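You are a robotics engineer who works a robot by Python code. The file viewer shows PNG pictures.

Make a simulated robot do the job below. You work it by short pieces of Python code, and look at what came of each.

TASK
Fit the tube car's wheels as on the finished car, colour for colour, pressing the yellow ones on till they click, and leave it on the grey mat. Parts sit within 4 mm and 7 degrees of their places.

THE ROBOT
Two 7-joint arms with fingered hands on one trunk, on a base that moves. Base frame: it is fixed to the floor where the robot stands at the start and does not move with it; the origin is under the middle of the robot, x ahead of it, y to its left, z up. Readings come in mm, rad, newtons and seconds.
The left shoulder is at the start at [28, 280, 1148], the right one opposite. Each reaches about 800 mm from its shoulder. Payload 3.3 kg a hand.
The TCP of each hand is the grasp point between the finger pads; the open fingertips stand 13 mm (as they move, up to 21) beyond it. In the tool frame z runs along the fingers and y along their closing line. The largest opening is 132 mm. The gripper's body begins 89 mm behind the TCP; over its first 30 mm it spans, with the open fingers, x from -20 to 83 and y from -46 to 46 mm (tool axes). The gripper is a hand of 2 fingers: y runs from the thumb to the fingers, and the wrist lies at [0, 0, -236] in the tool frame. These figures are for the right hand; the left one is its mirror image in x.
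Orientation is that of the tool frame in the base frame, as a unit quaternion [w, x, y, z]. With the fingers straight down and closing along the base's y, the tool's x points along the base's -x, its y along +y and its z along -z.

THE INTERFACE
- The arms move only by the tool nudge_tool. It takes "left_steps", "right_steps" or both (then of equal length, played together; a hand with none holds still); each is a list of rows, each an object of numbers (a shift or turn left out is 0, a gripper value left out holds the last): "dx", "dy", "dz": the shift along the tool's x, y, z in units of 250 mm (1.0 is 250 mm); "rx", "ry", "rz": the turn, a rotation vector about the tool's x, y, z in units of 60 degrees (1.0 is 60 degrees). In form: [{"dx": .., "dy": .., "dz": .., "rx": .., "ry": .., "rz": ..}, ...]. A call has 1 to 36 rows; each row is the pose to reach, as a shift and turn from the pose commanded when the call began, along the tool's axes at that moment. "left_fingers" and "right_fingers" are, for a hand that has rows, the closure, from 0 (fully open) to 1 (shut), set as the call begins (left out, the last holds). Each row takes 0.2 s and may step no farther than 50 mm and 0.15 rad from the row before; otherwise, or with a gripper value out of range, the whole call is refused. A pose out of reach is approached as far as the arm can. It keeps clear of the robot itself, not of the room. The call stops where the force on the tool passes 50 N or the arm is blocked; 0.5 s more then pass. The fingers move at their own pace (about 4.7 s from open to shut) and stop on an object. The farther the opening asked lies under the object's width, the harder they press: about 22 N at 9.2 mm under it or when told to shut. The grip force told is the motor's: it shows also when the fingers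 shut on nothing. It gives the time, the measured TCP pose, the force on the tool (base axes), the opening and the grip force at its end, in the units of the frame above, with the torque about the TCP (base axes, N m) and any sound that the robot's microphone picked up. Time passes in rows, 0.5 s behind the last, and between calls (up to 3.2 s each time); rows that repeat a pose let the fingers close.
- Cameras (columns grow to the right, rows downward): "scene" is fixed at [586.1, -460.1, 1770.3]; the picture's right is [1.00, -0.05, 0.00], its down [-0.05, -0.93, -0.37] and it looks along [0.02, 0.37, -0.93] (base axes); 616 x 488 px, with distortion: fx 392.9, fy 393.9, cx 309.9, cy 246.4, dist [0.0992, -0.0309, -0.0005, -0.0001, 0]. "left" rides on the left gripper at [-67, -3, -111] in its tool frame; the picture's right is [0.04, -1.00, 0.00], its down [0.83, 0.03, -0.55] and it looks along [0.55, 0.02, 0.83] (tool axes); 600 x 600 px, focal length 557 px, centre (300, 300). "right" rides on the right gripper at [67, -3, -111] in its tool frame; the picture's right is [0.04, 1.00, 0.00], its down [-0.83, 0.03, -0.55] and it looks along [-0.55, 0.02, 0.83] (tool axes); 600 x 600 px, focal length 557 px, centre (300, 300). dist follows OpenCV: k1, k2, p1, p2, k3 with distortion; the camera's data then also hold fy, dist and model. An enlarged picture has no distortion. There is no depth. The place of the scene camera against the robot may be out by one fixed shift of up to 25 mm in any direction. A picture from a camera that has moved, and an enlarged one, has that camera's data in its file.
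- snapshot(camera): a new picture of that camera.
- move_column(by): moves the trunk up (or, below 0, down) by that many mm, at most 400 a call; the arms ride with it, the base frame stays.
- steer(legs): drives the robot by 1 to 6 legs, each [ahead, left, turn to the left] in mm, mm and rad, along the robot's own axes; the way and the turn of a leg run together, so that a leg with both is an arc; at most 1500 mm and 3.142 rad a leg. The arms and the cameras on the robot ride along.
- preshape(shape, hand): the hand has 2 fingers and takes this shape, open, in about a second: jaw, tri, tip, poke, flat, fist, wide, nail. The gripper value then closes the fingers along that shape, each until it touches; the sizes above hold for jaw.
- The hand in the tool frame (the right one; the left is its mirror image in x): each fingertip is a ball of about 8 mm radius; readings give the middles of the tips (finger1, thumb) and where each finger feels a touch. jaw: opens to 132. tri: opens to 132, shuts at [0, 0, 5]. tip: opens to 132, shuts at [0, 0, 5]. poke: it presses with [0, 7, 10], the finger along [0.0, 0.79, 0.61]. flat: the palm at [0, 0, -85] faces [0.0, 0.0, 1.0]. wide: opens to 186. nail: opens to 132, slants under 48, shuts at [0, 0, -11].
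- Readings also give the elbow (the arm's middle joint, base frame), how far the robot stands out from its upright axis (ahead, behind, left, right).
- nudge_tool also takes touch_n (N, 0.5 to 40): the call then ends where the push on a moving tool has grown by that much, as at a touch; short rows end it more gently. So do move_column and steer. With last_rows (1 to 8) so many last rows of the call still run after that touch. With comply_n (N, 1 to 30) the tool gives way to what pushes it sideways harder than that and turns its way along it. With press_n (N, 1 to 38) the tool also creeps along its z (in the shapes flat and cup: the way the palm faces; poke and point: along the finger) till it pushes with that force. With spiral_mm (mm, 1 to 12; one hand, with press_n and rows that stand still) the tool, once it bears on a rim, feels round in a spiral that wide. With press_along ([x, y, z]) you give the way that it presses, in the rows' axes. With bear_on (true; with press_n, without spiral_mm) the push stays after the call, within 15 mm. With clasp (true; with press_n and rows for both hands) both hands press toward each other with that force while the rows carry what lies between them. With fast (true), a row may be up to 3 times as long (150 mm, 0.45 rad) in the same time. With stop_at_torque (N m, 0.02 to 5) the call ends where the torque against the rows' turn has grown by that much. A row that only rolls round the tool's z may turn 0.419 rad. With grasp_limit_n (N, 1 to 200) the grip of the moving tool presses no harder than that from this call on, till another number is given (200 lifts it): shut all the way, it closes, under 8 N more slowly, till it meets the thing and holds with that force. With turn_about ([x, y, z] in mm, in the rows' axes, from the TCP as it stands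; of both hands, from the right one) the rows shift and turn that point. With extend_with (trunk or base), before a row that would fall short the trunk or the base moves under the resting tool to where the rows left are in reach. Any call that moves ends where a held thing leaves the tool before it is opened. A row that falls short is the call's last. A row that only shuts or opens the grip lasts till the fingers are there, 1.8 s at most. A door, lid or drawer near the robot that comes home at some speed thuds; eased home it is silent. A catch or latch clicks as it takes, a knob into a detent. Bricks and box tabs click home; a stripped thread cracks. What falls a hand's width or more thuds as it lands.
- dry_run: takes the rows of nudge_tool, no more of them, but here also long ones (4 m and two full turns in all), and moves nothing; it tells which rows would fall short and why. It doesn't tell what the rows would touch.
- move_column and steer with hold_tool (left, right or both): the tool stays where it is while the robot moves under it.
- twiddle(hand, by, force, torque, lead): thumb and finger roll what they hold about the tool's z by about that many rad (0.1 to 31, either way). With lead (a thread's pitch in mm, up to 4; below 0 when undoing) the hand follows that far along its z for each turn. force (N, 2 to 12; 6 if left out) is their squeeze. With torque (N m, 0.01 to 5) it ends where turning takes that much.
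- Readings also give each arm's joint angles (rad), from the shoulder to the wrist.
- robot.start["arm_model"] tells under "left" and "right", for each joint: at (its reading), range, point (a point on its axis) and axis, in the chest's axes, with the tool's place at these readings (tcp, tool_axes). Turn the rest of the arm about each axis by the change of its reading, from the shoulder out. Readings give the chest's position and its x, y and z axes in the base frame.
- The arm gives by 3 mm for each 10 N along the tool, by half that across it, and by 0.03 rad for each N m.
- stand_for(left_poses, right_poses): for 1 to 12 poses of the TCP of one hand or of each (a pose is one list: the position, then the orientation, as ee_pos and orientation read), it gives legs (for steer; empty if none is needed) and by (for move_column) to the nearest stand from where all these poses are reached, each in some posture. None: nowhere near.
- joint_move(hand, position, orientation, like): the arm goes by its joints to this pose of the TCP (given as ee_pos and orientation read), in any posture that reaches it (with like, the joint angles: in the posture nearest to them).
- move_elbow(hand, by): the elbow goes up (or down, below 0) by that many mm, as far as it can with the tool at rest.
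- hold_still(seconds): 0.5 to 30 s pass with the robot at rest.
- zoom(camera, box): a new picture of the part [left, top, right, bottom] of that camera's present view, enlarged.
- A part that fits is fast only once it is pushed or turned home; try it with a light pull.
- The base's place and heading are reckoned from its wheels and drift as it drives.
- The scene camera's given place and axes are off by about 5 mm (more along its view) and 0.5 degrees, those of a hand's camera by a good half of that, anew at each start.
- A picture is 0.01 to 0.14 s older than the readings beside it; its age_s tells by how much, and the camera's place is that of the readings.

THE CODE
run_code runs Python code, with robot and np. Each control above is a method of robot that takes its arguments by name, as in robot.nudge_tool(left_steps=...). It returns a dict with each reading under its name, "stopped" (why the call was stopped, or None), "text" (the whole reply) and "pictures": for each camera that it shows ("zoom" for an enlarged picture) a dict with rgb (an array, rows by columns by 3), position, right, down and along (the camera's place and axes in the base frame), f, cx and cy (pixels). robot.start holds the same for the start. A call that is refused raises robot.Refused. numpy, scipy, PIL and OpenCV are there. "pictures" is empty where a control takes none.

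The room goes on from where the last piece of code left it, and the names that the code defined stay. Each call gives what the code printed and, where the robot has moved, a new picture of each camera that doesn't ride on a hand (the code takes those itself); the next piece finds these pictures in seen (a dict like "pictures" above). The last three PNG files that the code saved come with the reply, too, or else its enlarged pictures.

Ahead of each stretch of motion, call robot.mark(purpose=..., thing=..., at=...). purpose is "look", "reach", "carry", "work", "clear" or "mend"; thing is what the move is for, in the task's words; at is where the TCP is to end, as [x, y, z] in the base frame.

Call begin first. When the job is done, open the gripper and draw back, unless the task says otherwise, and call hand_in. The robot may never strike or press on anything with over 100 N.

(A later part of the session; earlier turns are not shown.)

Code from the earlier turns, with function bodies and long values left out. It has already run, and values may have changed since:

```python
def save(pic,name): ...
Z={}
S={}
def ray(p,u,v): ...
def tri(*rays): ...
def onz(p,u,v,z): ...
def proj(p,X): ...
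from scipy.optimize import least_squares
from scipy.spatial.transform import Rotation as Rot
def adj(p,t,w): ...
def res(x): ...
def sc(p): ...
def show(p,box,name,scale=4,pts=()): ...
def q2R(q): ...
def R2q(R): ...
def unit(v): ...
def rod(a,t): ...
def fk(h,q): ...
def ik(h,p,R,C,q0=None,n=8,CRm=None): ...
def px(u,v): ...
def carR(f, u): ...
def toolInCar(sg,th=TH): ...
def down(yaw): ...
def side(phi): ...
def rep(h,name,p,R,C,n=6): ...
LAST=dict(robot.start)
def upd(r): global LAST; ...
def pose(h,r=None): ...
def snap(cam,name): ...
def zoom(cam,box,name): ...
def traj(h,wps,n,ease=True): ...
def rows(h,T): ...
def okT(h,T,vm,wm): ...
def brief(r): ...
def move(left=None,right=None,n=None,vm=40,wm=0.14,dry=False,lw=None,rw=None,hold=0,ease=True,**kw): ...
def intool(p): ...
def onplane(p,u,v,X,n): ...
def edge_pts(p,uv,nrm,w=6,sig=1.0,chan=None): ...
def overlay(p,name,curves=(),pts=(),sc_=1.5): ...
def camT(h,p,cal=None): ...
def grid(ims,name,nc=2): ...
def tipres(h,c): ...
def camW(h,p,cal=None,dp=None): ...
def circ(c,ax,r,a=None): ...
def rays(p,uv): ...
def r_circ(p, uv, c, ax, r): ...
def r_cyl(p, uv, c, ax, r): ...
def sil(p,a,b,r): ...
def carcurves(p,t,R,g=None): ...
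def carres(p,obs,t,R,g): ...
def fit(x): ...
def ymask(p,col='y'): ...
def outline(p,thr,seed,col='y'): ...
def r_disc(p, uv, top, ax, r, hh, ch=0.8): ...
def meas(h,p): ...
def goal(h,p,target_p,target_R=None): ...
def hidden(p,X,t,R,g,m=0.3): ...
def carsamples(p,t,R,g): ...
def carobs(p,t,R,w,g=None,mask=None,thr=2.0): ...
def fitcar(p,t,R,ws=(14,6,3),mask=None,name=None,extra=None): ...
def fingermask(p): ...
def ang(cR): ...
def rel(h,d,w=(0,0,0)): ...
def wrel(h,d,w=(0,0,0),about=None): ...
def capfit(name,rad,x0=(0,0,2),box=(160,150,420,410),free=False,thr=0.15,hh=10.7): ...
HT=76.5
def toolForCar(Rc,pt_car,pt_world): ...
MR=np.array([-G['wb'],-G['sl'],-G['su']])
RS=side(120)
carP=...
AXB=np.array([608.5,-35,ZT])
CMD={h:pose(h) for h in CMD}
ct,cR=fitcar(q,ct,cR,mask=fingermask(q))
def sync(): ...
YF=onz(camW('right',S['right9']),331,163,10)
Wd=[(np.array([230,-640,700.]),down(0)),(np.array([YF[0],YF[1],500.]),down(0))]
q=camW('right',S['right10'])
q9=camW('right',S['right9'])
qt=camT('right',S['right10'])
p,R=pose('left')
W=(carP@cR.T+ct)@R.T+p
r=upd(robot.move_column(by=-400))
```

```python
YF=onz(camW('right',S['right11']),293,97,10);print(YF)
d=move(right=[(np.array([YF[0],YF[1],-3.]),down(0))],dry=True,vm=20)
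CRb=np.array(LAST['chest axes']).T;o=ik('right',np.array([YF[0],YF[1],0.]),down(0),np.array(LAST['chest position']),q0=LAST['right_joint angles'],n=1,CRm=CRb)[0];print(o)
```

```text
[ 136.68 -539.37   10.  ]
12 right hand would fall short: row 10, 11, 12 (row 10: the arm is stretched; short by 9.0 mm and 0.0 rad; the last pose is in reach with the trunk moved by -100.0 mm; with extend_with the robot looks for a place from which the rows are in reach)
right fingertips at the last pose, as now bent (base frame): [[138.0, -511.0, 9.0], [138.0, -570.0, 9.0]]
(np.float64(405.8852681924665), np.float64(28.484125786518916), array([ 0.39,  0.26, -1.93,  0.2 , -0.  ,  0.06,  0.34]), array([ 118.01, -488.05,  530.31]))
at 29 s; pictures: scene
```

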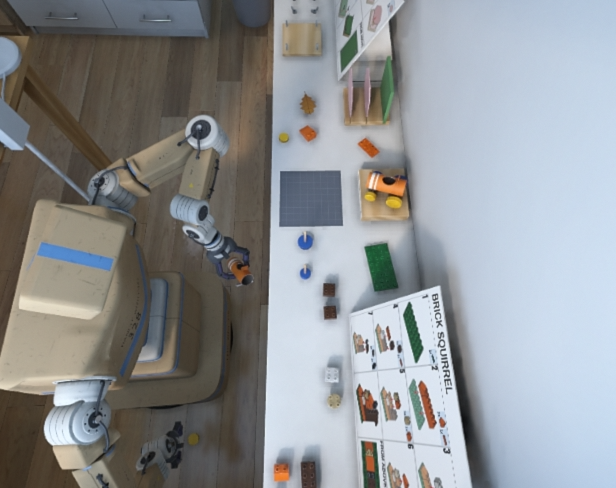

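```python
r=move(left=[wrel('left',[5,0,-80])],right=[wrel('right',[0,0,-55])],rw=49,vm=30)
r=upd(robot.move_column(by=-75));sync();brief(r);print(r['chest axes'],r['trunk travel left (down, up)'],r['left_elbow'])
snap('right','right12')
```

```text
t 30.3 stopped: None
left [403.8, -42.1, 483.5] [0.053, 0.869, -0.444, 0.212] F [-0.3, -0.1, 0.1] T [0.04, -0.02, -0.01] w 37.5 g 15.2 [[0.0, 26.5, 4.2], [-0.2, -26.6, 3.9]] q [1.864, 0.485, -1.833, 2.34, -1.159, -0.578, 0.81] | cmd [404.5 -40.4 484.8]
right [137.1, -539.0, 118.6] [0.002, 0.001, 1.0, 0.001] F [-0.1, 0.2, -0.5] T [-0.02, -0.01, -0.01] w 49.6 g 0.0 [[-0.4, 31.6, -9.8], [0.1, -32.8, -10.2]] q [0.677, 0.805, -2.086, 1.36, 0.014, -0.489, 0.34] | cmd [ 136.3 -539.8  117.7]
left_touch: [[-0.2, 21.4, 4.4], [0.3, -22.0, 4.3]]
left joints allow a turn about the tool's z of: [3.84, -2.094]
right joints allow a turn about the tool's z of: [5.236, -3.665]
robot x, y, heading: [21.7, -163.7, -0.002]
chest position: [86.2, -160.7, 822.2]
t 31.8 stopped: None
left [402.7, -41.1, 409.8] [0.053, 0.868, -0.445, 0.215] F [0.3, 0.0, 0.1] T [0.02, 0.0, 0.01] w 37.5 g 14.5 [[0.0, 26.5, 4.2], [-0.2, -26.6, 3.9]] q [1.773, 0.475, -1.585, 2.426, -1.47, -0.614, 0.948] | cmd [402.7 -41.1 409.8]
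right [136.6, -539.7, 45.0] [-0.002, 0.0, 1.0, 0.002] F [0.4, 0.7, -0.4] T [0.0, 0.02, -0.01] w 49.6 g 0.0 [[-0.4, 31.6, -9.8], [0.1, -32.8, -10.2]] q [0.305, 0.864, -1.344, 1.381, -0.091, -0.511, -0.105] | cmd [ 136.6 -539.7   45. ]
left_touch: [[0.6, 20.8, 4.0], [-0.1, -22.4, 3.2]]
robot x, y, heading: [21.7, -163.7, -0.002]
chest position: [106.5, -162.4, 746.4]
[[0.9197, -0.0012, -0.3927], [0.0017, 1.0, 0.0009], [0.3927, -0.0015, 0.9197]] [-29.0, 732.0] [387.7, 225.0, 687.3]
at 32 s; pictures: scene, right12.png
```

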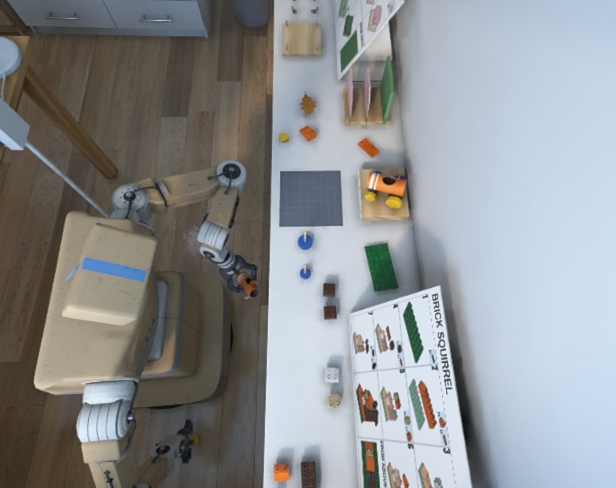

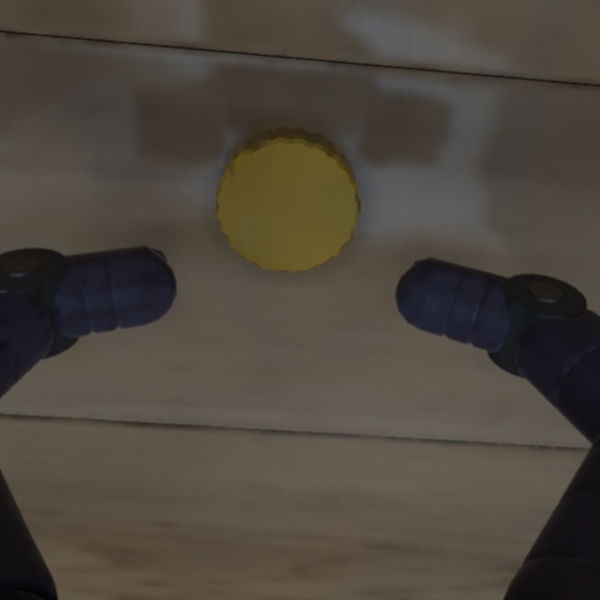

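```python
def capfit(name,rad,x0=(0,0,2),box=None,free=False,thr=0.3,hh=10.7,cut=0,ax0=(0,0),new=True):
    if new:
        if box is None:
            q=camT('right',S['right12']);c=proj(q,np.array(x0)+[0,0,4]);w=1.45*rad*557/((np.array(x0)-q['position'])@q['along']);box=[c[0]-w,c[1]-w,c[0]+w,c[1]+w]
        zoom('right',box,name)
    q=camT('right',Z[name]);ob=outline(q,thr,proj(q,x0))[::5]
    if cut:
        D=rays(q,ob)
        for tp in Z[name]['tips']: ob,D=[a[np.linalg.norm(np.cross(np.array(tp)-q['position'],D),axis=1)>cut] for a in (ob,D)]
    ax=lambda x:unit([x[3]/57.3,x[4]/57.3,1]) if free else np.array([0,0,1.])
    s=least_squares(lambda x:np.r_[r_disc(q,ob,x[:3],ax(x),rad,hh),x[3:]*.01],[*x0,*ax0],loss='cauchy',f_scale=2);print('cap in tool',s.x,np.median(np.abs(s.fun)).round(2))
    overlay(q,'o2.png',[proj(q,circ(s.x[:3]+ax(s.x)*z,ax(s.x),rad)) for z in (.8,hh-.8)],ob);return s.x[:3],ax(s.x)
c,_=capfit('yf1',20.9,x0=(0,0,35),thr=0.45)
q=camW('right',Z['yf1']);t,R=q['toolW'];print(t+R@c)
```

```text
cap in tool [-2.27 -0.63 36.41  0.    0.  ] 2.61
[ 139.11 -540.18    8.18]
at 32 s; pictures: zyf1.png, o2.png
```

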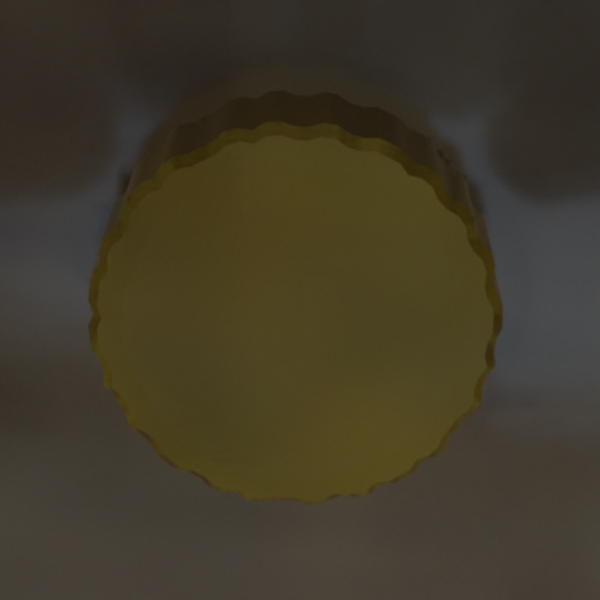

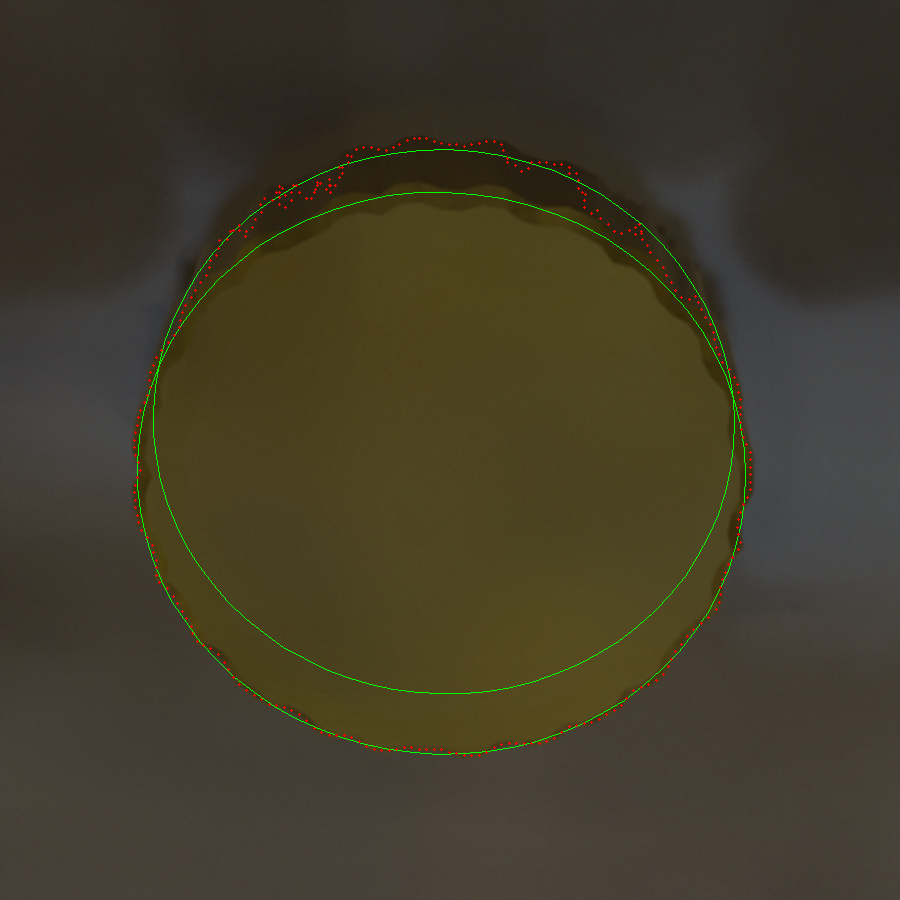

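```python
r=move(right=[rel('right',[-1.2,-0.1,40])],vm=12)
def capfit(name,rad,x0=(0,0,2),box=None,free=False,hh=10.7,cut=10,ax0=(0,0),new=True,ws=(25,10,6),fixz=None):
    if new:
        if box is None:
            q=camT('right',S['right12']);c=proj(q,np.array(x0)+[0,0,4]);w=(rad+17)*557/((np.array(x0)-q['position'])@q['along']);box=[c[0]-w,c[1]-w,c[0]+w,c[1]+w]
        zoom('right',box,name)
    q=camT('right',Z[name]);x=np.array([*x0,*ax0],float)
    ax=lambda x:unit([x[3]/57.3,x[4]/57.3,1]) if free else np.array([0,0,1.])
    from scipy.spatial import ConvexHull
    for w in ws:
        a=np.linspace(0,2*np.pi,200,endpoint=False);P=np.r_[proj(q,circ(x[:3]+.8*ax(x),ax(x),rad,a)),proj(q,circ(x[:3]+(hh-.8)*ax(x),ax(x),rad,a))]
        P=P[ConvexHull(P).vertices];T=np.roll(P,-1,0)-np.roll(P,1,0);T/=np.linalg.norm(T,axis=1)[:,None]
        ob=edge_pts(q,P,np.c_[T[:,1],-T[:,0]],w,1.0,chan=lambda im:100*np.minimum(((im[...,0]+im[...,1])/2-im[...,2])/(im.sum(2)/3+10),0.7));ob=ob[np.isfinite(ob[:,0])][:,:2]
        D=rays(q,ob)
        for tp in Z[name]['tips']: k=np.linalg.norm(np.cross(np.array(tp)-q['position'],D),axis=1)>cut;ob,D=ob[k],D[k]
        s=least_squares(lambda x:np.r_[r_disc(q,ob,x[:3],ax(x),rad,hh),x[3:]*.01] if fixz is None else np.r_[r_disc(q,ob,np.r_[x[:2],fixz],ax(x),rad+(x[2]-fixz),hh),x[3:]*.01],x,loss='cauchy',f_scale=2);x=s.x.copy()
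        if fixz is not None: x[2]=fixz
    print('cap in tool',s.x,np.median(np.abs(s.fun)).round(2))
    qq=dict(q);qq['rgb']=np.clip(q['rgb']*(200/np.percentile(q['rgb'],99)),0,255).astype(np.uint8)
    overlay(qq,'o2.png',[proj(q,circ(x[:3]+ax(x)*z,ax(x),rad)) for z in (.8,hh-.8)]+[proj(q,circ(tp,np.array(tp)-q['position'],8)) for tp in [[0,t[1],t[2]] for t in Z[name]['tips']]],ob);return x[:3],ax(x)
c,_=capfit('yf2',20.8,x0=(0,-.5,-6))
```

```text
t 33.2 stopped: None
left [402.7, -41.3, 409.3] [0.053, 0.868, -0.445, 0.214] F [0.1, 0.1, -0.6] T [-0.01, -0.01, -0.04] w 37.5 g 15.2 [[0.0, 26.5, 4.2], [-0.2, -26.6, 3.9]] q [1.772, 0.473, -1.587, 2.426, -1.468, -0.616, 0.946] | cmd [402.7 -41.1 409.8]
right [137.4, -539.7, 3.8] [-0.002, 0.0, 1.0, 0.002] F [-0.2, -0.3, 0.0] T [-0.03, -0.01, 0.0] w 49.6 g 0.0 [[-0.4, 31.6, -9.8], [0.1, -32.8, -10.2]] q [0.332, 0.714, -1.349, 1.098, -0.082, -0.38, -0.138] | cmd [ 137.64 -539.64    5.  ]
left_touch: [[-0.1, 21.5, 3.8], [0.7, -22.2, 4.4]]
right joints allow a turn about the tool's z of: [4.712, -3.665]
robot x, y, heading: [21.7, -163.7, -0.002]
chest position: [106.6, -162.3, 746.4]
cap in tool [ 0.86 -0.51 -6.16  0.    0.  ] 1.24
at 33 s; pictures: scene, zyf2.png, o2.png
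```

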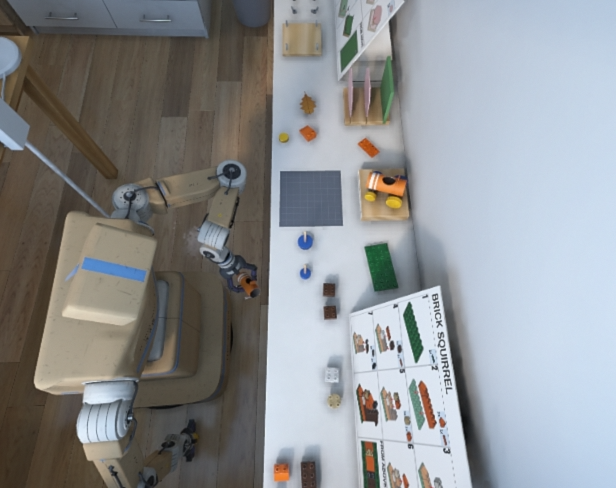

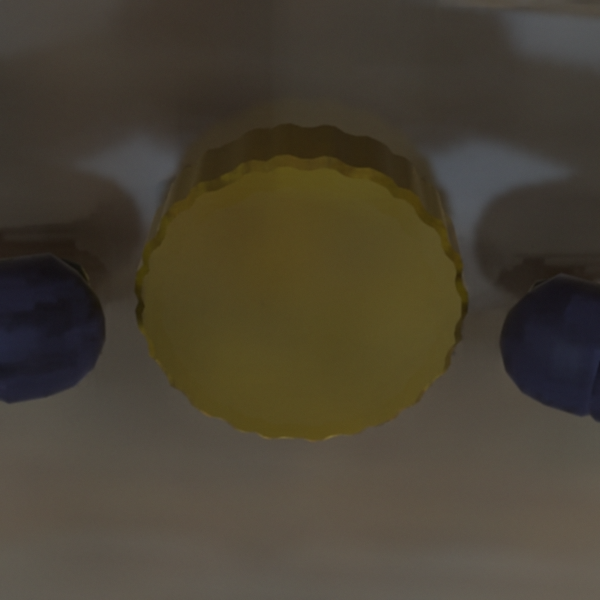

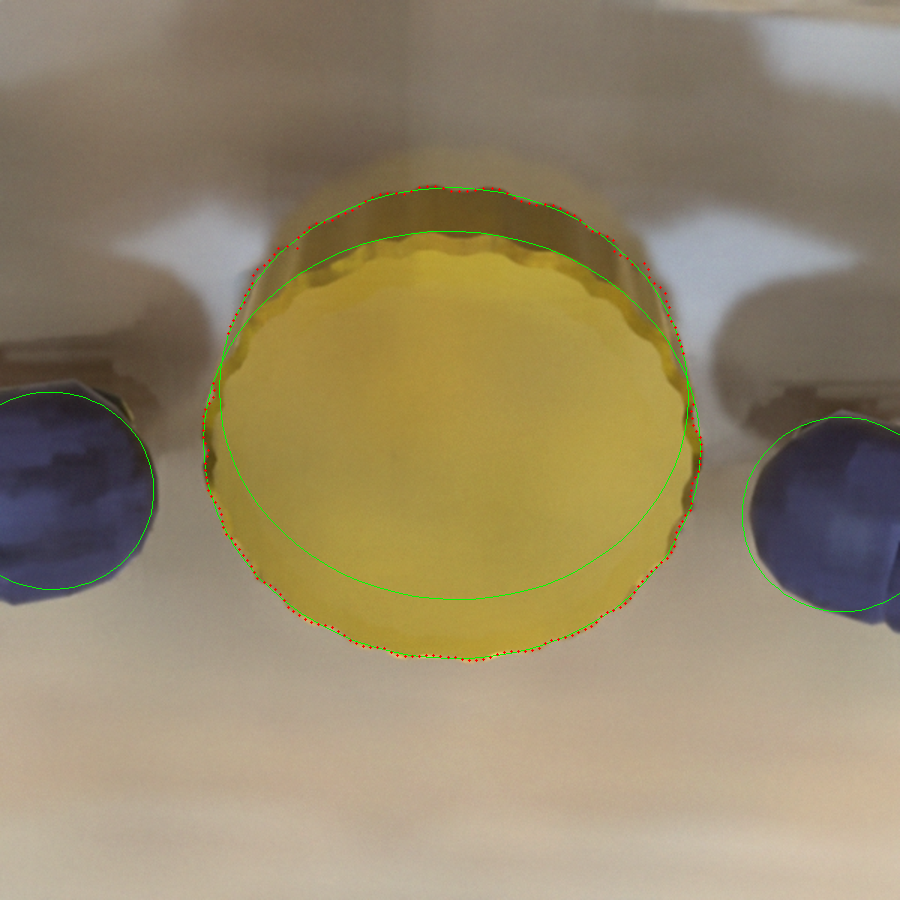

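```python
r=move(right=[rel('right',[0.8,-0.2,2.0])],n=1,hold=5,press_n=3)
c,_=capfit('yf3',20.8,x0=(0,-.5,-11))
```

```text
t 34.7 stopped: None
left [402.7, -41.2, 409.3] [0.053, 0.868, -0.445, 0.214] F [-0.1, -0.7, -0.1] T [-0.01, -0.03, -0.03] w 37.5 g 14.9 [[0.0, 26.5, 4.2], [-0.2, -26.6, 3.9]] q [1.772, 0.473, -1.587, 2.424, -1.468, -0.616, 0.946] | cmd [402.7 -41.1 409.8]
right [137.2, -540.7, -2.1] [-0.002, 0.0, 1.0, 0.002] F [-0.3, 0.2, 2.7] T [0.04, 0.0, 0.03] w 49.1 g 0.0 [[-0.4, 31.6, -9.8], [0.3, -32.9, -11.6]] q [0.335, 0.688, -1.351, 1.044, -0.08, -0.353, -0.143] | cmd [ 137.2 -540.7   -2.1]
left_mean force: [-0.02, 0.02, 0.07]
left_touch: [[0.8, 20.8, 4.0], [-0.8, -23.0, 3.8]]
right_mean force: [0.11, -0.02, 0.59]
right_touch: [[-1.4, 29.3, -2.4], [-0.8, -28.0, -2.1]]
right joints allow a turn about the tool's z of: [4.712, -3.665]
robot x, y, heading: [21.7, -163.7, -0.002]
chest position: [106.6, -162.1, 746.4]
cap in tool [  0.22  -0.06 -12.61   0.     0.  ] 1.29
at 35 s; pictures: scene, zyf3.png, o2.png
```

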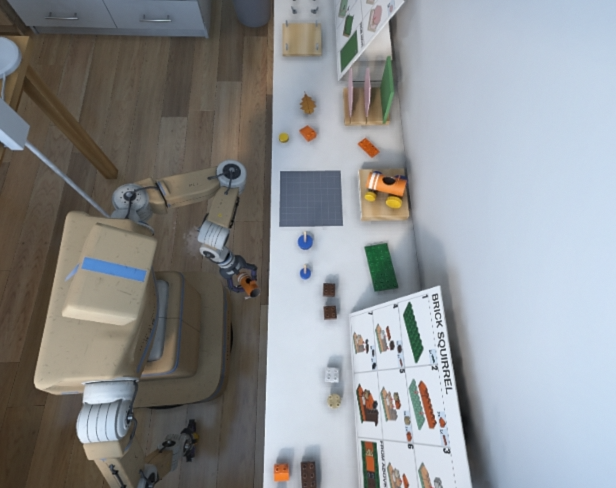

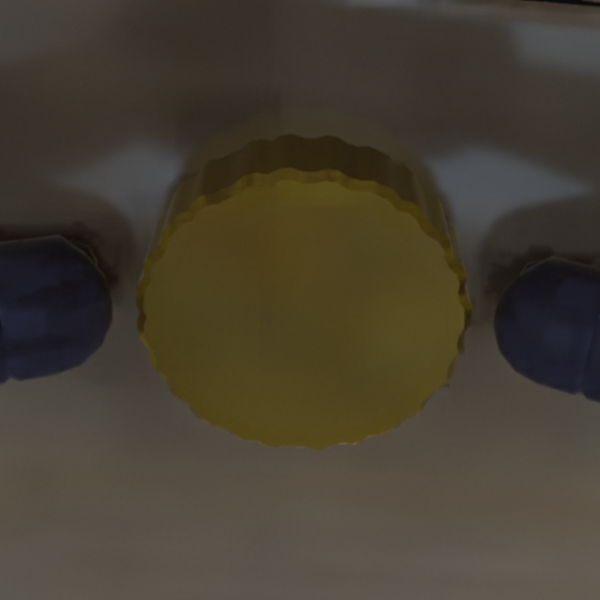

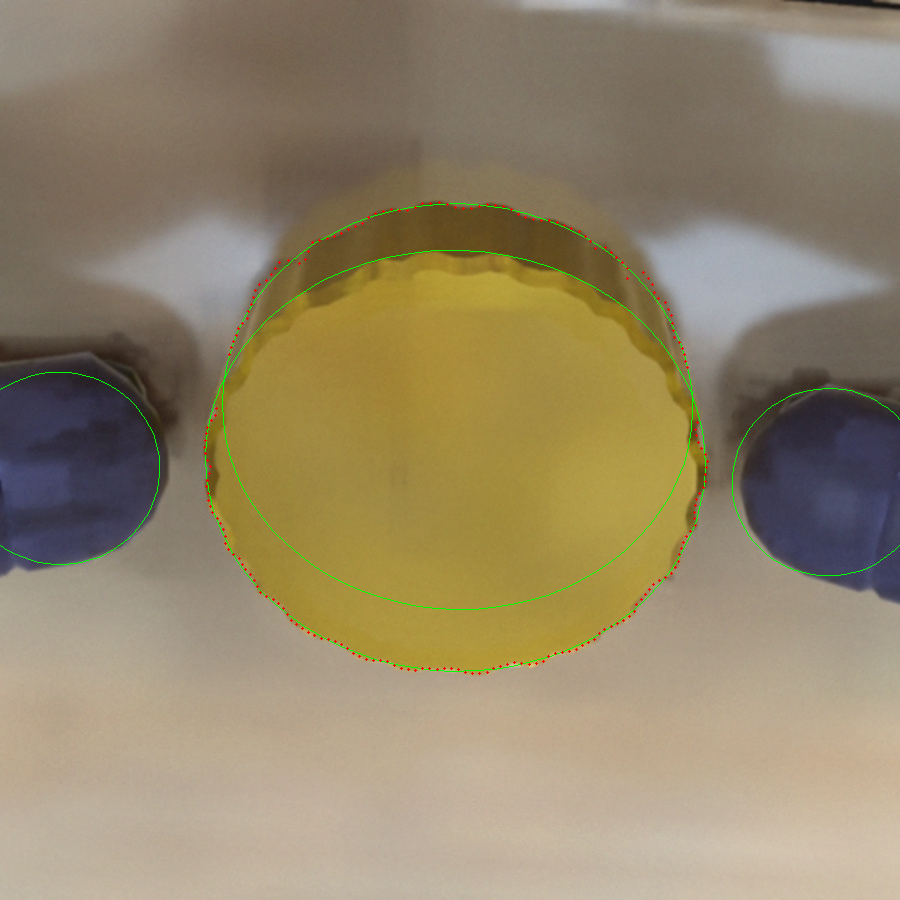

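```python
r=move(right=[rel('right',[0,0,0])],n=1,hold=6,press_n=3,rw=0,grasp_limit_n=5)
c,a=capfit('yf4',20.8,x0=c,free=True)
```

```text
t 37.8 stopped: None
left [402.7, -41.1, 409.3] [0.053, 0.868, -0.445, 0.214] F [0.7, 0.4, -0.5] T [0.02, -0.01, -0.01] w 36.7 g 14.7 [[0.3, 27.1, 6.6], [-0.2, -26.6, 3.9]] q [1.772, 0.473, -1.587, 2.424, -1.468, -0.616, 0.946] | cmd [402.7 -41.1 409.8]
right [137.2, -539.7, -2.9] [-0.002, 0.001, 1.0, 0.001] F [-0.5, -0.1, 5.0] T [-0.01, 0.03, 0.01] w 38.4 g 4.7 [[0.3, 27.2, -10.7], [0.9, -26.6, -11.8]] q [0.335, 0.679, -1.349, 1.03, -0.08, -0.349, -0.145] | cmd [ 137.2 -539.7   -2.9]
left_mean force: [-0.07, 0.11, -0.19]
left_touch: [[0.2, 21.8, 5.0], [0.2, -20.8, 3.0]]
right_mean force: [-0.05, -0.17, 3.03]
right_touch: [[-0.5, 21.2, -8.8], [0.0, -22.4, -9.4]]
right joints allow a turn about the tool's z of: [4.712, -3.665]
robot x, y, heading: [21.7, -163.7, -0.002]
chest position: [106.5, -162.0, 746.4]
cap in tool [  0.47  -0.13 -14.83   0.89   0.28] 1.18
at 38 s; pictures: scene, zyf4.png, o2.png
```

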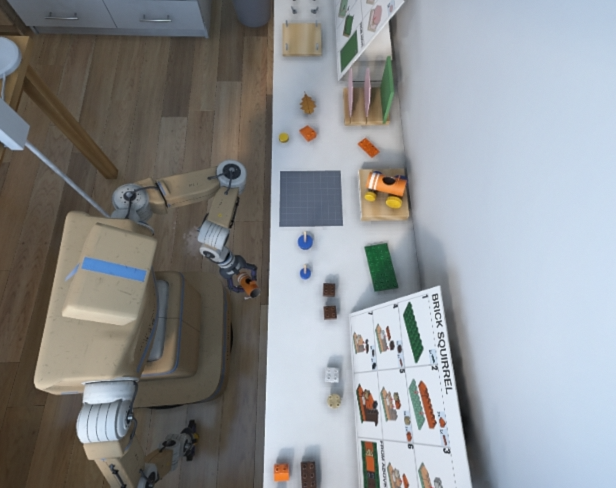

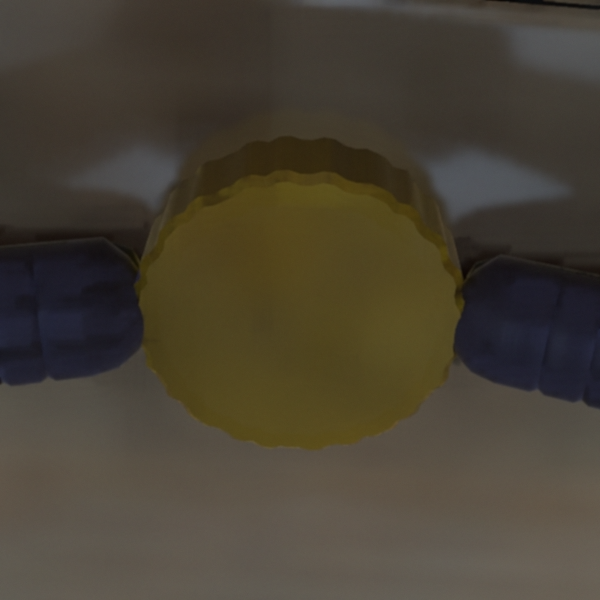

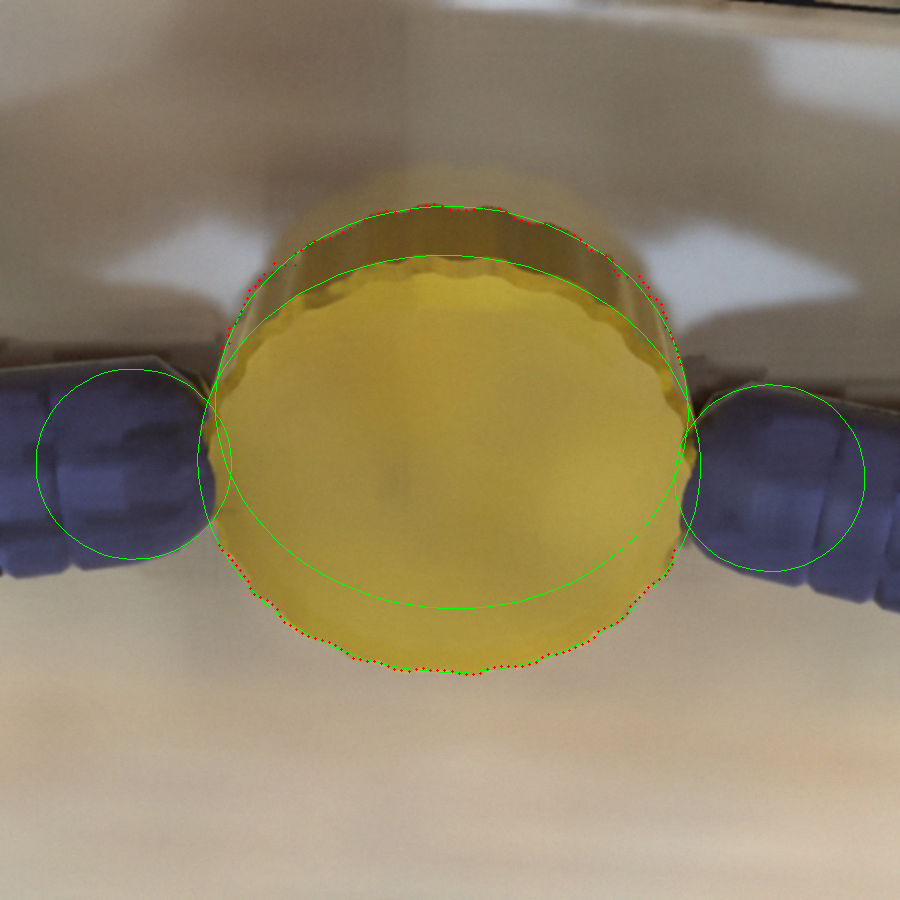

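```python
r=move(right=[rel('right',[0,0,-21])],n=3,ease=False)
c,a=capfit('yf5',20.8,x0=c,free=True)
r=upd(robot.hold_still(seconds=2));print(r['time'],r['right_grip_width'],r['right_grip_force'],r['right_fingertips'],r.get('right_touch'),r['left_fingertips'])
c,a=capfit('yf6',20.8,x0=c,free=True)
snap('left','left7');q=camT('left',S['left7'])
ct,cR=fitcar(q,ct,cR,mask=fingermask(q),ws=(6,3));print('car in tool',ct,ang(cR))
```

```text
t 38.8 stopped: None
left [405.0, -41.5, 409.1] [0.053, 0.868, -0.445, 0.214] F [0.1, -0.5, 0.5] T [-0.01, 0.02, 0.01] w 36.8 g 14.7 [[0.3, 27.1, 6.6], [-0.2, -26.6, 3.9]] q [1.772, 0.473, -1.587, 2.424, -1.468, -0.616, 0.946] | cmd [402.7 -41.1 409.8]
right [136.8, -540.4, 17.9] [-0.002, 0.0, 1.0, 0.002] F [-0.9, -0.6, 0.2] T [0.05, 0.0, -0.03] w 38.1 g 5.0 [[0.3, 27.2, -10.7], [0.9, -26.6, -11.8]] q [0.316, 0.764, -1.34, 1.196, -0.084, -0.428, -0.133] | cmd [ 137.28 -539.78   18.1 ]
left_touch: [[-0.3, 21.9, 4.7], [-0.2, -20.8, 3.1]]
right_touch: [[0.3, 21.3, -11.5], [0.4, -21.1, -10.7]]
right joints allow a turn about the tool's z of: [4.712, -3.665]
robot x, y, heading: [21.7, -163.7, -0.002]
chest position: [106.6, -162.3, 746.3]
cap in tool [  0.12  -0.18 -13.21  -1.74   0.49] 1.06
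40.8 38.1 5.7 [[0.3, 27.2, -10.7], [0.9, -26.6, -11.8]] [[-0.7, 21.3, -11.1], [0.1, -21.3, -10.5]] [[0.3, 27.1, 6.6], [-0.2, -26.6, 3.9]]
cap in tool [  0.13  -0.2  -13.22  -1.8    0.66] 1.11
fit: n 227 median res 0.29
car in tool [2.57 0.68 2.77] [-0.77 -0.46 -0.3 ]
at 41 s; pictures: scene, zyf6.png, o2.png, left7.png
```

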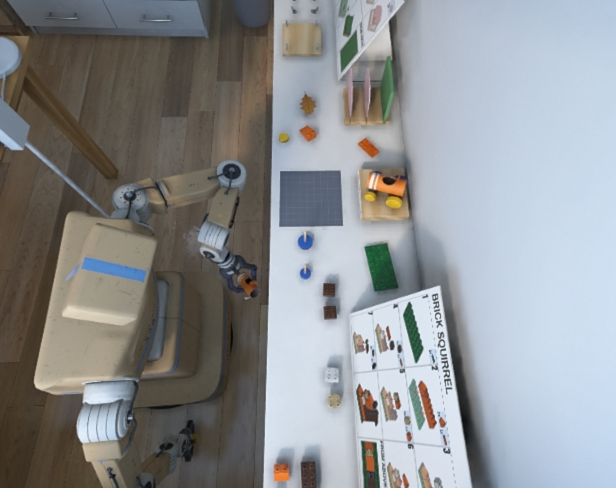

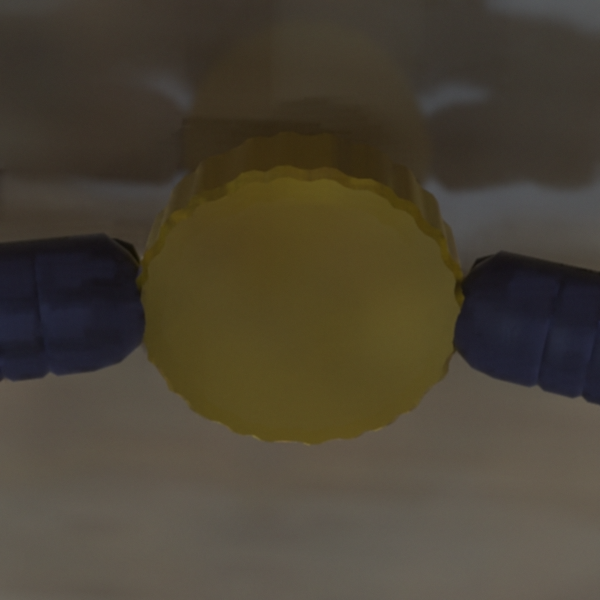

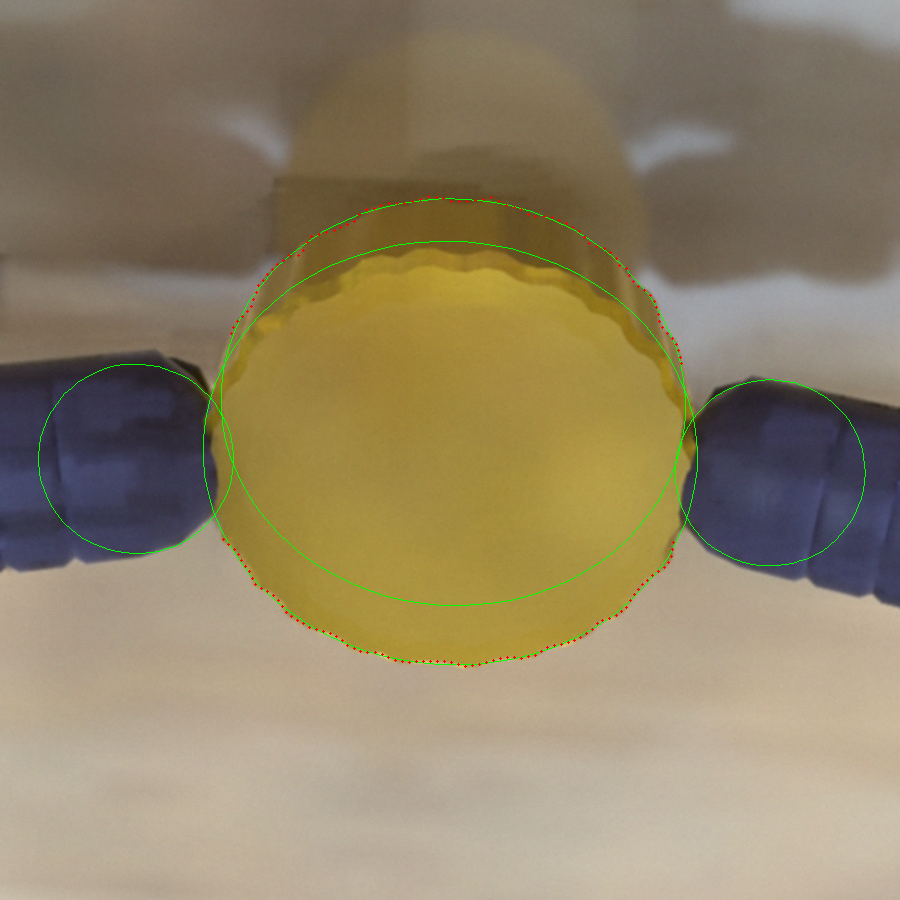

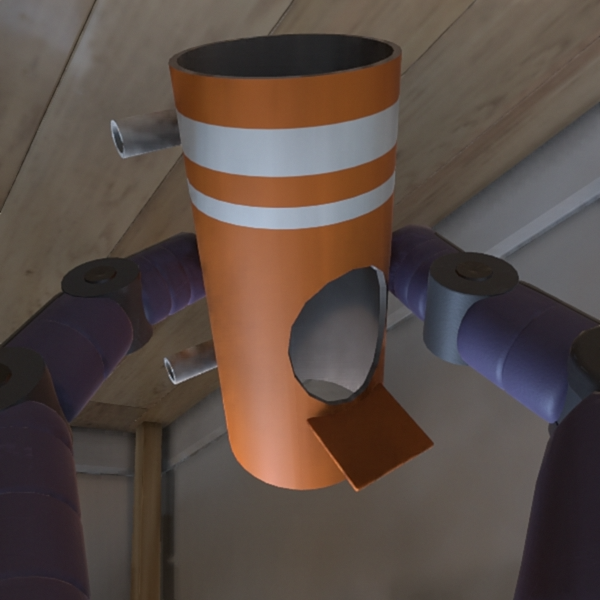

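```python
robot.mark(purpose='mend',thing='big yellow wheel, back up to the table',at=[580,-147,880])
r=upd(robot.move_column(by=400));sync();brief(r);print(r['trunk travel left (down, up)'])
def check(rad=20.8):
    global c,a,ct,cR
    snap('left','left7');q=camT('left',S['left7'])
    ct,cR=fitcar(q,ct,cR,mask=fingermask(q),ws=(8,3));print('car in tool',ct,ang(cR))
    if rad: c,a=capfit('yf6',rad,x0=c,free=True,ws=(12,6))
check()
OFF=np.array([-148,-165,0.])
Lab=toolForCar(RS,MR,AXB+[0,0,HT+20])
Lw=[(Lab[0]+OFF,Lab[1])]
Rw=[(np.array([220,-590,620.]),down(10)),(np.array([350,-490,820.]),down(40)),(np.array([580,-150,880.])+OFF,down(75))]
d=move(left=Lw,right=Rw,dry=True,vm=35)
```

```text
t 46.1 stopped: None
left [404.8, -41.1, 807.8] [0.052, 0.869, -0.445, 0.213] F [0.1, -0.1, -0.4] T [-0.01, 0.01, 0.0] w 37.0 g 15.3 [[0.2, 26.3, 6.2], [-0.2, -26.6, 3.9]] q [1.258, 0.538, -1.361, 2.094, -1.398, -0.56, 0.461] | cmd [404.8 -41.1 807.8]
right [137.6, -541.1, 416.7] [0.001, 0.001, 1.0, 0.001] F [-0.3, -0.2, -0.3] T [-0.03, -0.01, -0.02] w 37.5 g 5.2 [[1.0, 26.8, -9.8], [0.9, -26.6, -11.8]] q [0.016, 0.667, -1.08, 1.052, -0.293, -0.414, -0.272] | cmd [ 137.6 -541.1  416.7]
left_touch: [[0.1, 20.2, 4.0], [0.7, -21.8, 2.4]]
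right_touch: [[-0.4, 21.3, -10.7], [0.5, -21.4, -11.1]]
robot x, y, heading: [21.7, -163.7, -0.002]
chest position: [32.1, -162.0, 1146.6]
[-429.0, 332.0]
fit: n 228 median res 0.39
car in tool [2.63 0.05 2.88] [-0.37 -0.48 -0.28]
cap in tool [  0.25   0.14 -13.16  -1.75  -1.39] 1.34
29 every row is in reach
left fingertips at the last pose, as now bent (base frame): [[425.0, -210.0, 906.0], [409.0, -184.0, 862.0]]
right fingertips at the last pose, as now bent (base frame): [[406.0, -306.0, 889.0], [458.0, -320.0, 891.0]]
at 46 s; pictures: scene, left7.png, zyf6.png, o2.png
```

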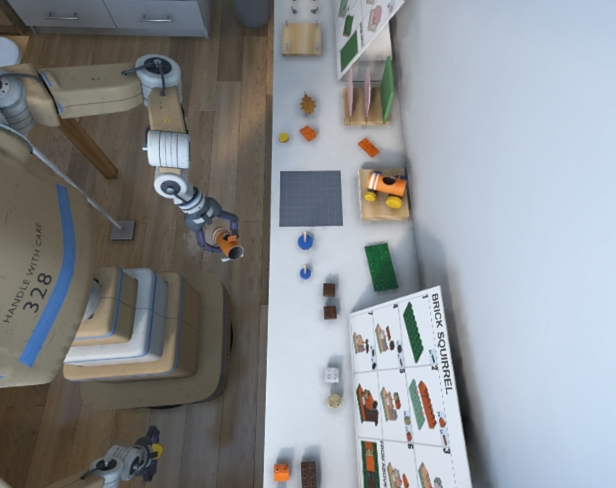

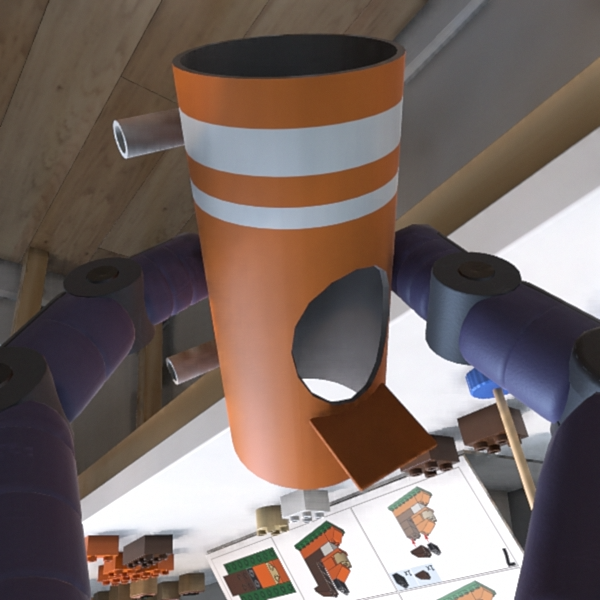

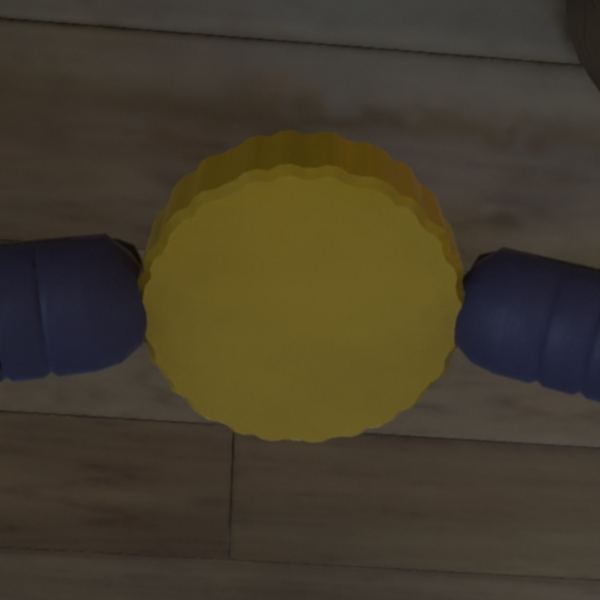

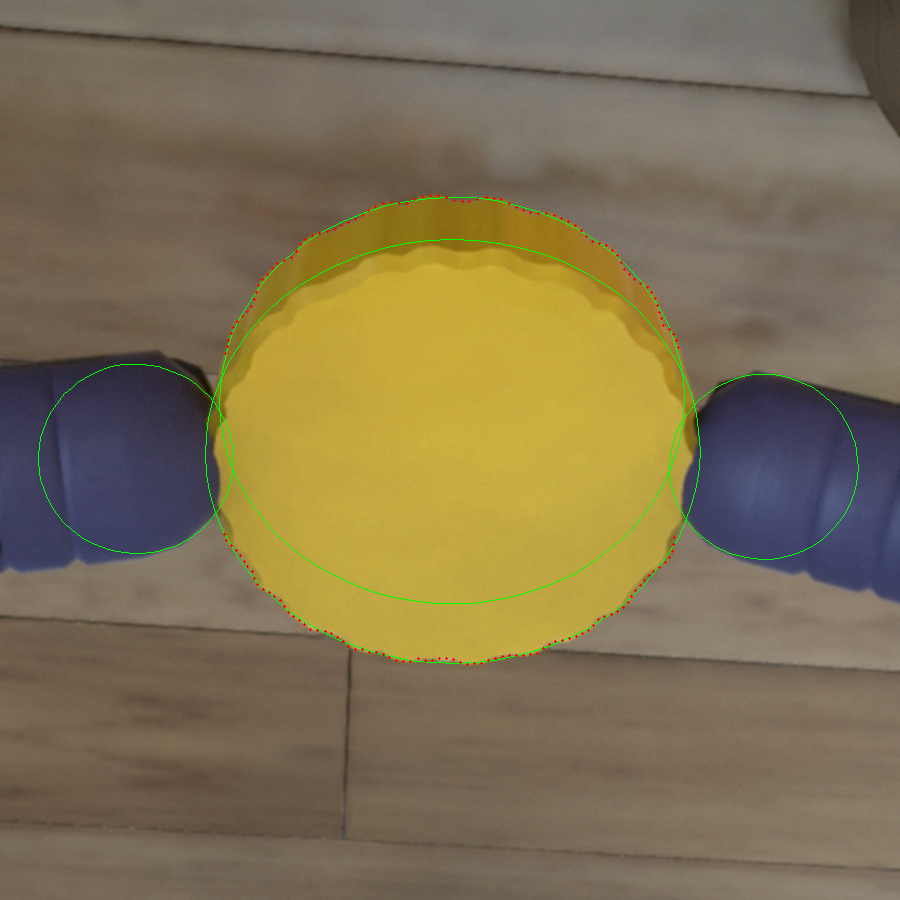

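```python
r=move(left=Lw,right=Rw,vm=35)
check()
if not r['stopped'] and abs(c[0])<1.5:
    keep={h:CMD[h] for h in CMD};b0=np.array(LAST['robot x, y, heading'])
    robot.mark(purpose='carry',thing="tube car onto the big blue wheel's axle",at=[float(v) for v in Lab[0]-[0,0,85]])
    r=upd(robot.steer(legs=[[148,165,0]]));b1=np.array(r['robot x, y, heading'])
    Q=Rot.from_euler('z',b1[2]-b0[2]).as_matrix()
    for h in CMD: CMD[h]=(Q@(keep[h][0]-[*b0[:2],0])+[*b1[:2],0],Q@keep[h][1])
    brief(r);check();snap('left','left8');snap('right','right13')
```

```text
t 53.1 stopped: None
left [415.5, -193.5, 887.9] [0.464, 0.846, 0.231, 0.125] F [-0.1, -0.9, 0.0] T [-0.08, 0.0, 0.02] w 37.0 g 15.1 [[0.2, 26.3, 6.2], [-0.2, -26.6, 3.9]] q [0.948, 0.483, -1.168, 2.105, -0.737, -0.686, 1.408] | cmd [ 415.79 -193.8   886.07]
right [432.4, -312.5, 879.3] [0.0, -0.609, 0.793, 0.001] F [0.1, 0.2, 0.4] T [0.04, 0.0, 0.01] w 37.6 g 4.9 [[-0.3, 26.4, -11.2], [0.8, -26.7, -11.2]] q [1.969, 0.239, -1.97, 1.642, -1.232, 0.321, 0.079] | cmd [ 432. -315.  880.]
left_touch: [[0.8, 20.6, 4.3], [0.0, -21.5, 3.6]]
right_touch: [[-0.4, 21.4, -11.7], [0.1, -21.2, -10.8]]
left joints allow a turn about the tool's z of: [4.712, -1.745]
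right joints allow a turn about the tool's z of: [2.967, -3.316]
robot x, y, heading: [21.7, -163.7, -0.002]
chest position: [34.8, -161.3, 1146.9]
fit: n 234 median res 0.48
car in tool [ 2.65 -0.05  2.84] [-1.1  -0.37 -0.32]
cap in tool [  0.66   0.02 -13.53  -2.48   1.19] 1.22
t 55.1 stopped: None
left [563.2, -30.5, 887.2] [0.465, 0.846, 0.23, 0.123] F [-0.3, -0.1, 0.0] T [-0.02, 0.0, -0.02] w 37.2 g 14.7 [[0.0, 25.1, 5.0], [0.3, -27.3, 3.6]] q [0.948, 0.483, -1.168, 2.103, -0.737, -0.684, 1.408] | cmd [563.9  -26.16 886.07]
right [579.4, -150.7, 879.8] [-0.002, -0.607, 0.795, 0.001] F [-0.4, 0.5, 0.3] T [0.0, -0.02, 0.0] w 37.6 g 4.7 [[-0.3, 26.4, -11.2], [0.8, -26.7, -11.2]] q [1.969, 0.234, -1.972, 1.635, -1.236, 0.326, 0.075] | cmd [ 579.38 -147.46  880.  ]
left_touch: [[-0.1, 21.8, 3.5], [-0.4, -22.1, 4.5]]
right_touch: [[0.1, 21.4, -11.0], [-0.4, -20.8, -10.6]]
robot x, y, heading: [170.0, 6.3, -0.008]
chest position: [182.9, 3.9, 1146.8]
fit: n 236 median res 0.44
car in tool [ 2.68 -0.5   2.84] [-0.2  -0.41 -0.27]
cap in tool [  0.12  -0.16 -12.65  -3.1    1.14] 1.35
at 55 s; pictures: scene, o2.png, left8.png, right13.png
```

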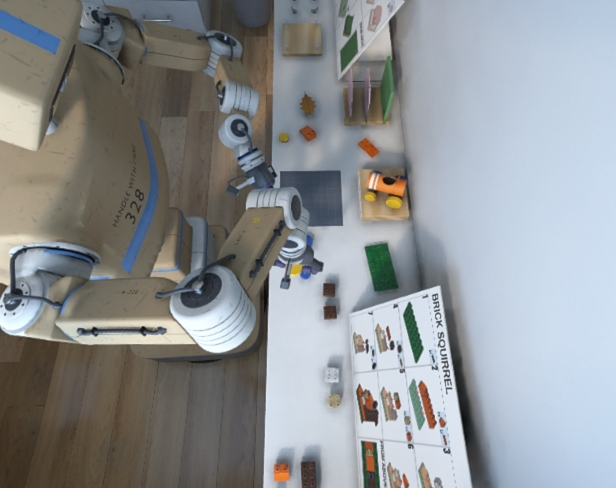

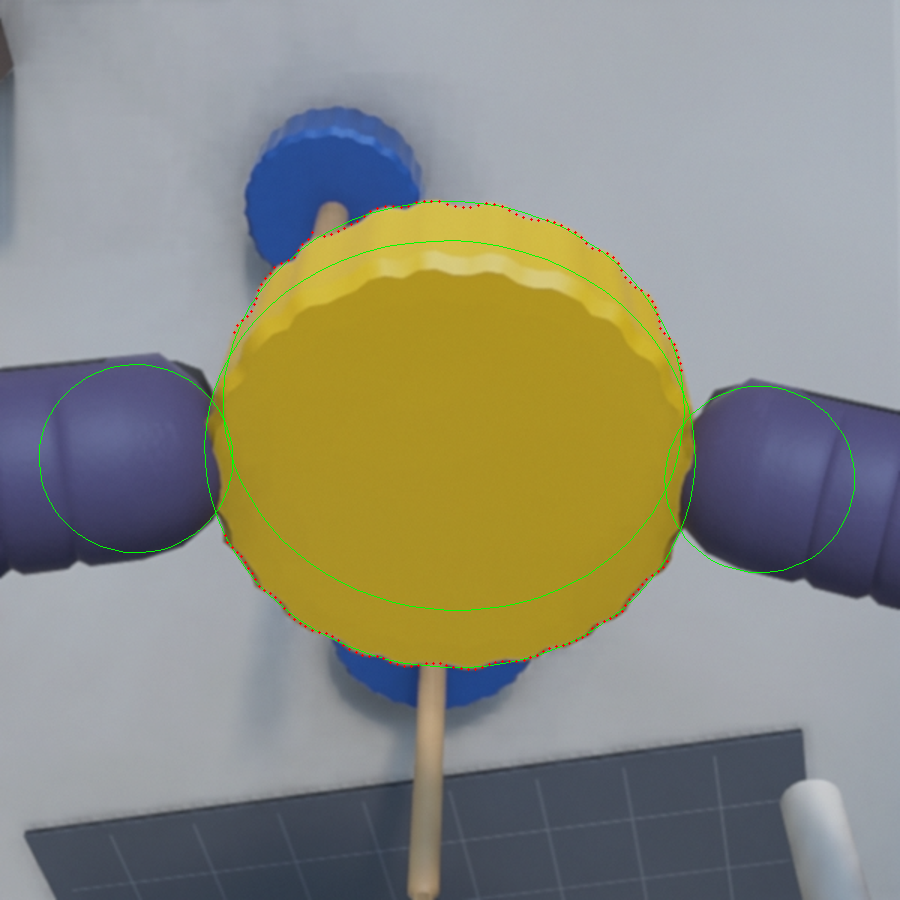

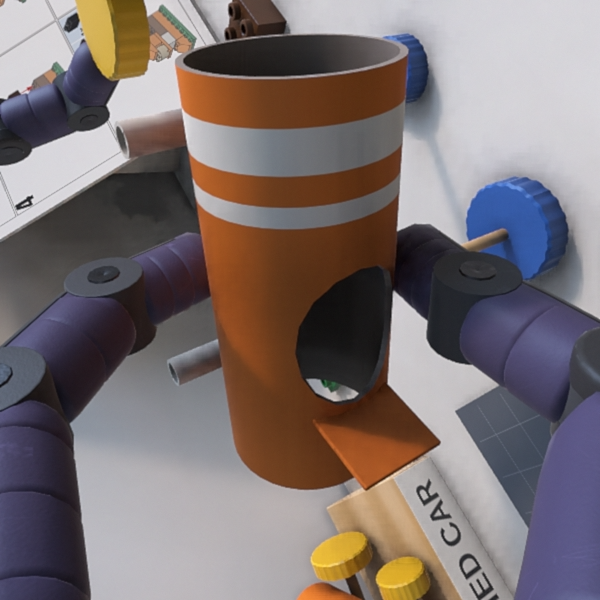

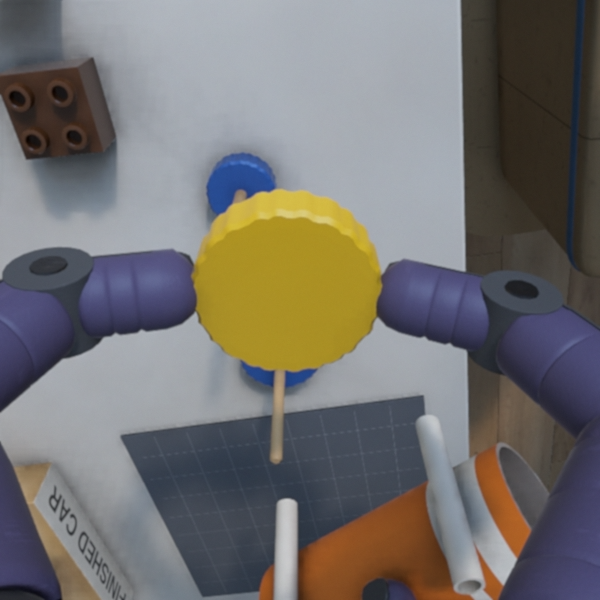

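```python
zoom('right',[200,350,450,600],'ra');zoom('left',[440,160,580,300],'la');zoom('right',[340,390,550,600],'rb')
```

```text
at 55 s; pictures: zra.png, zla.png, zrb.png
```

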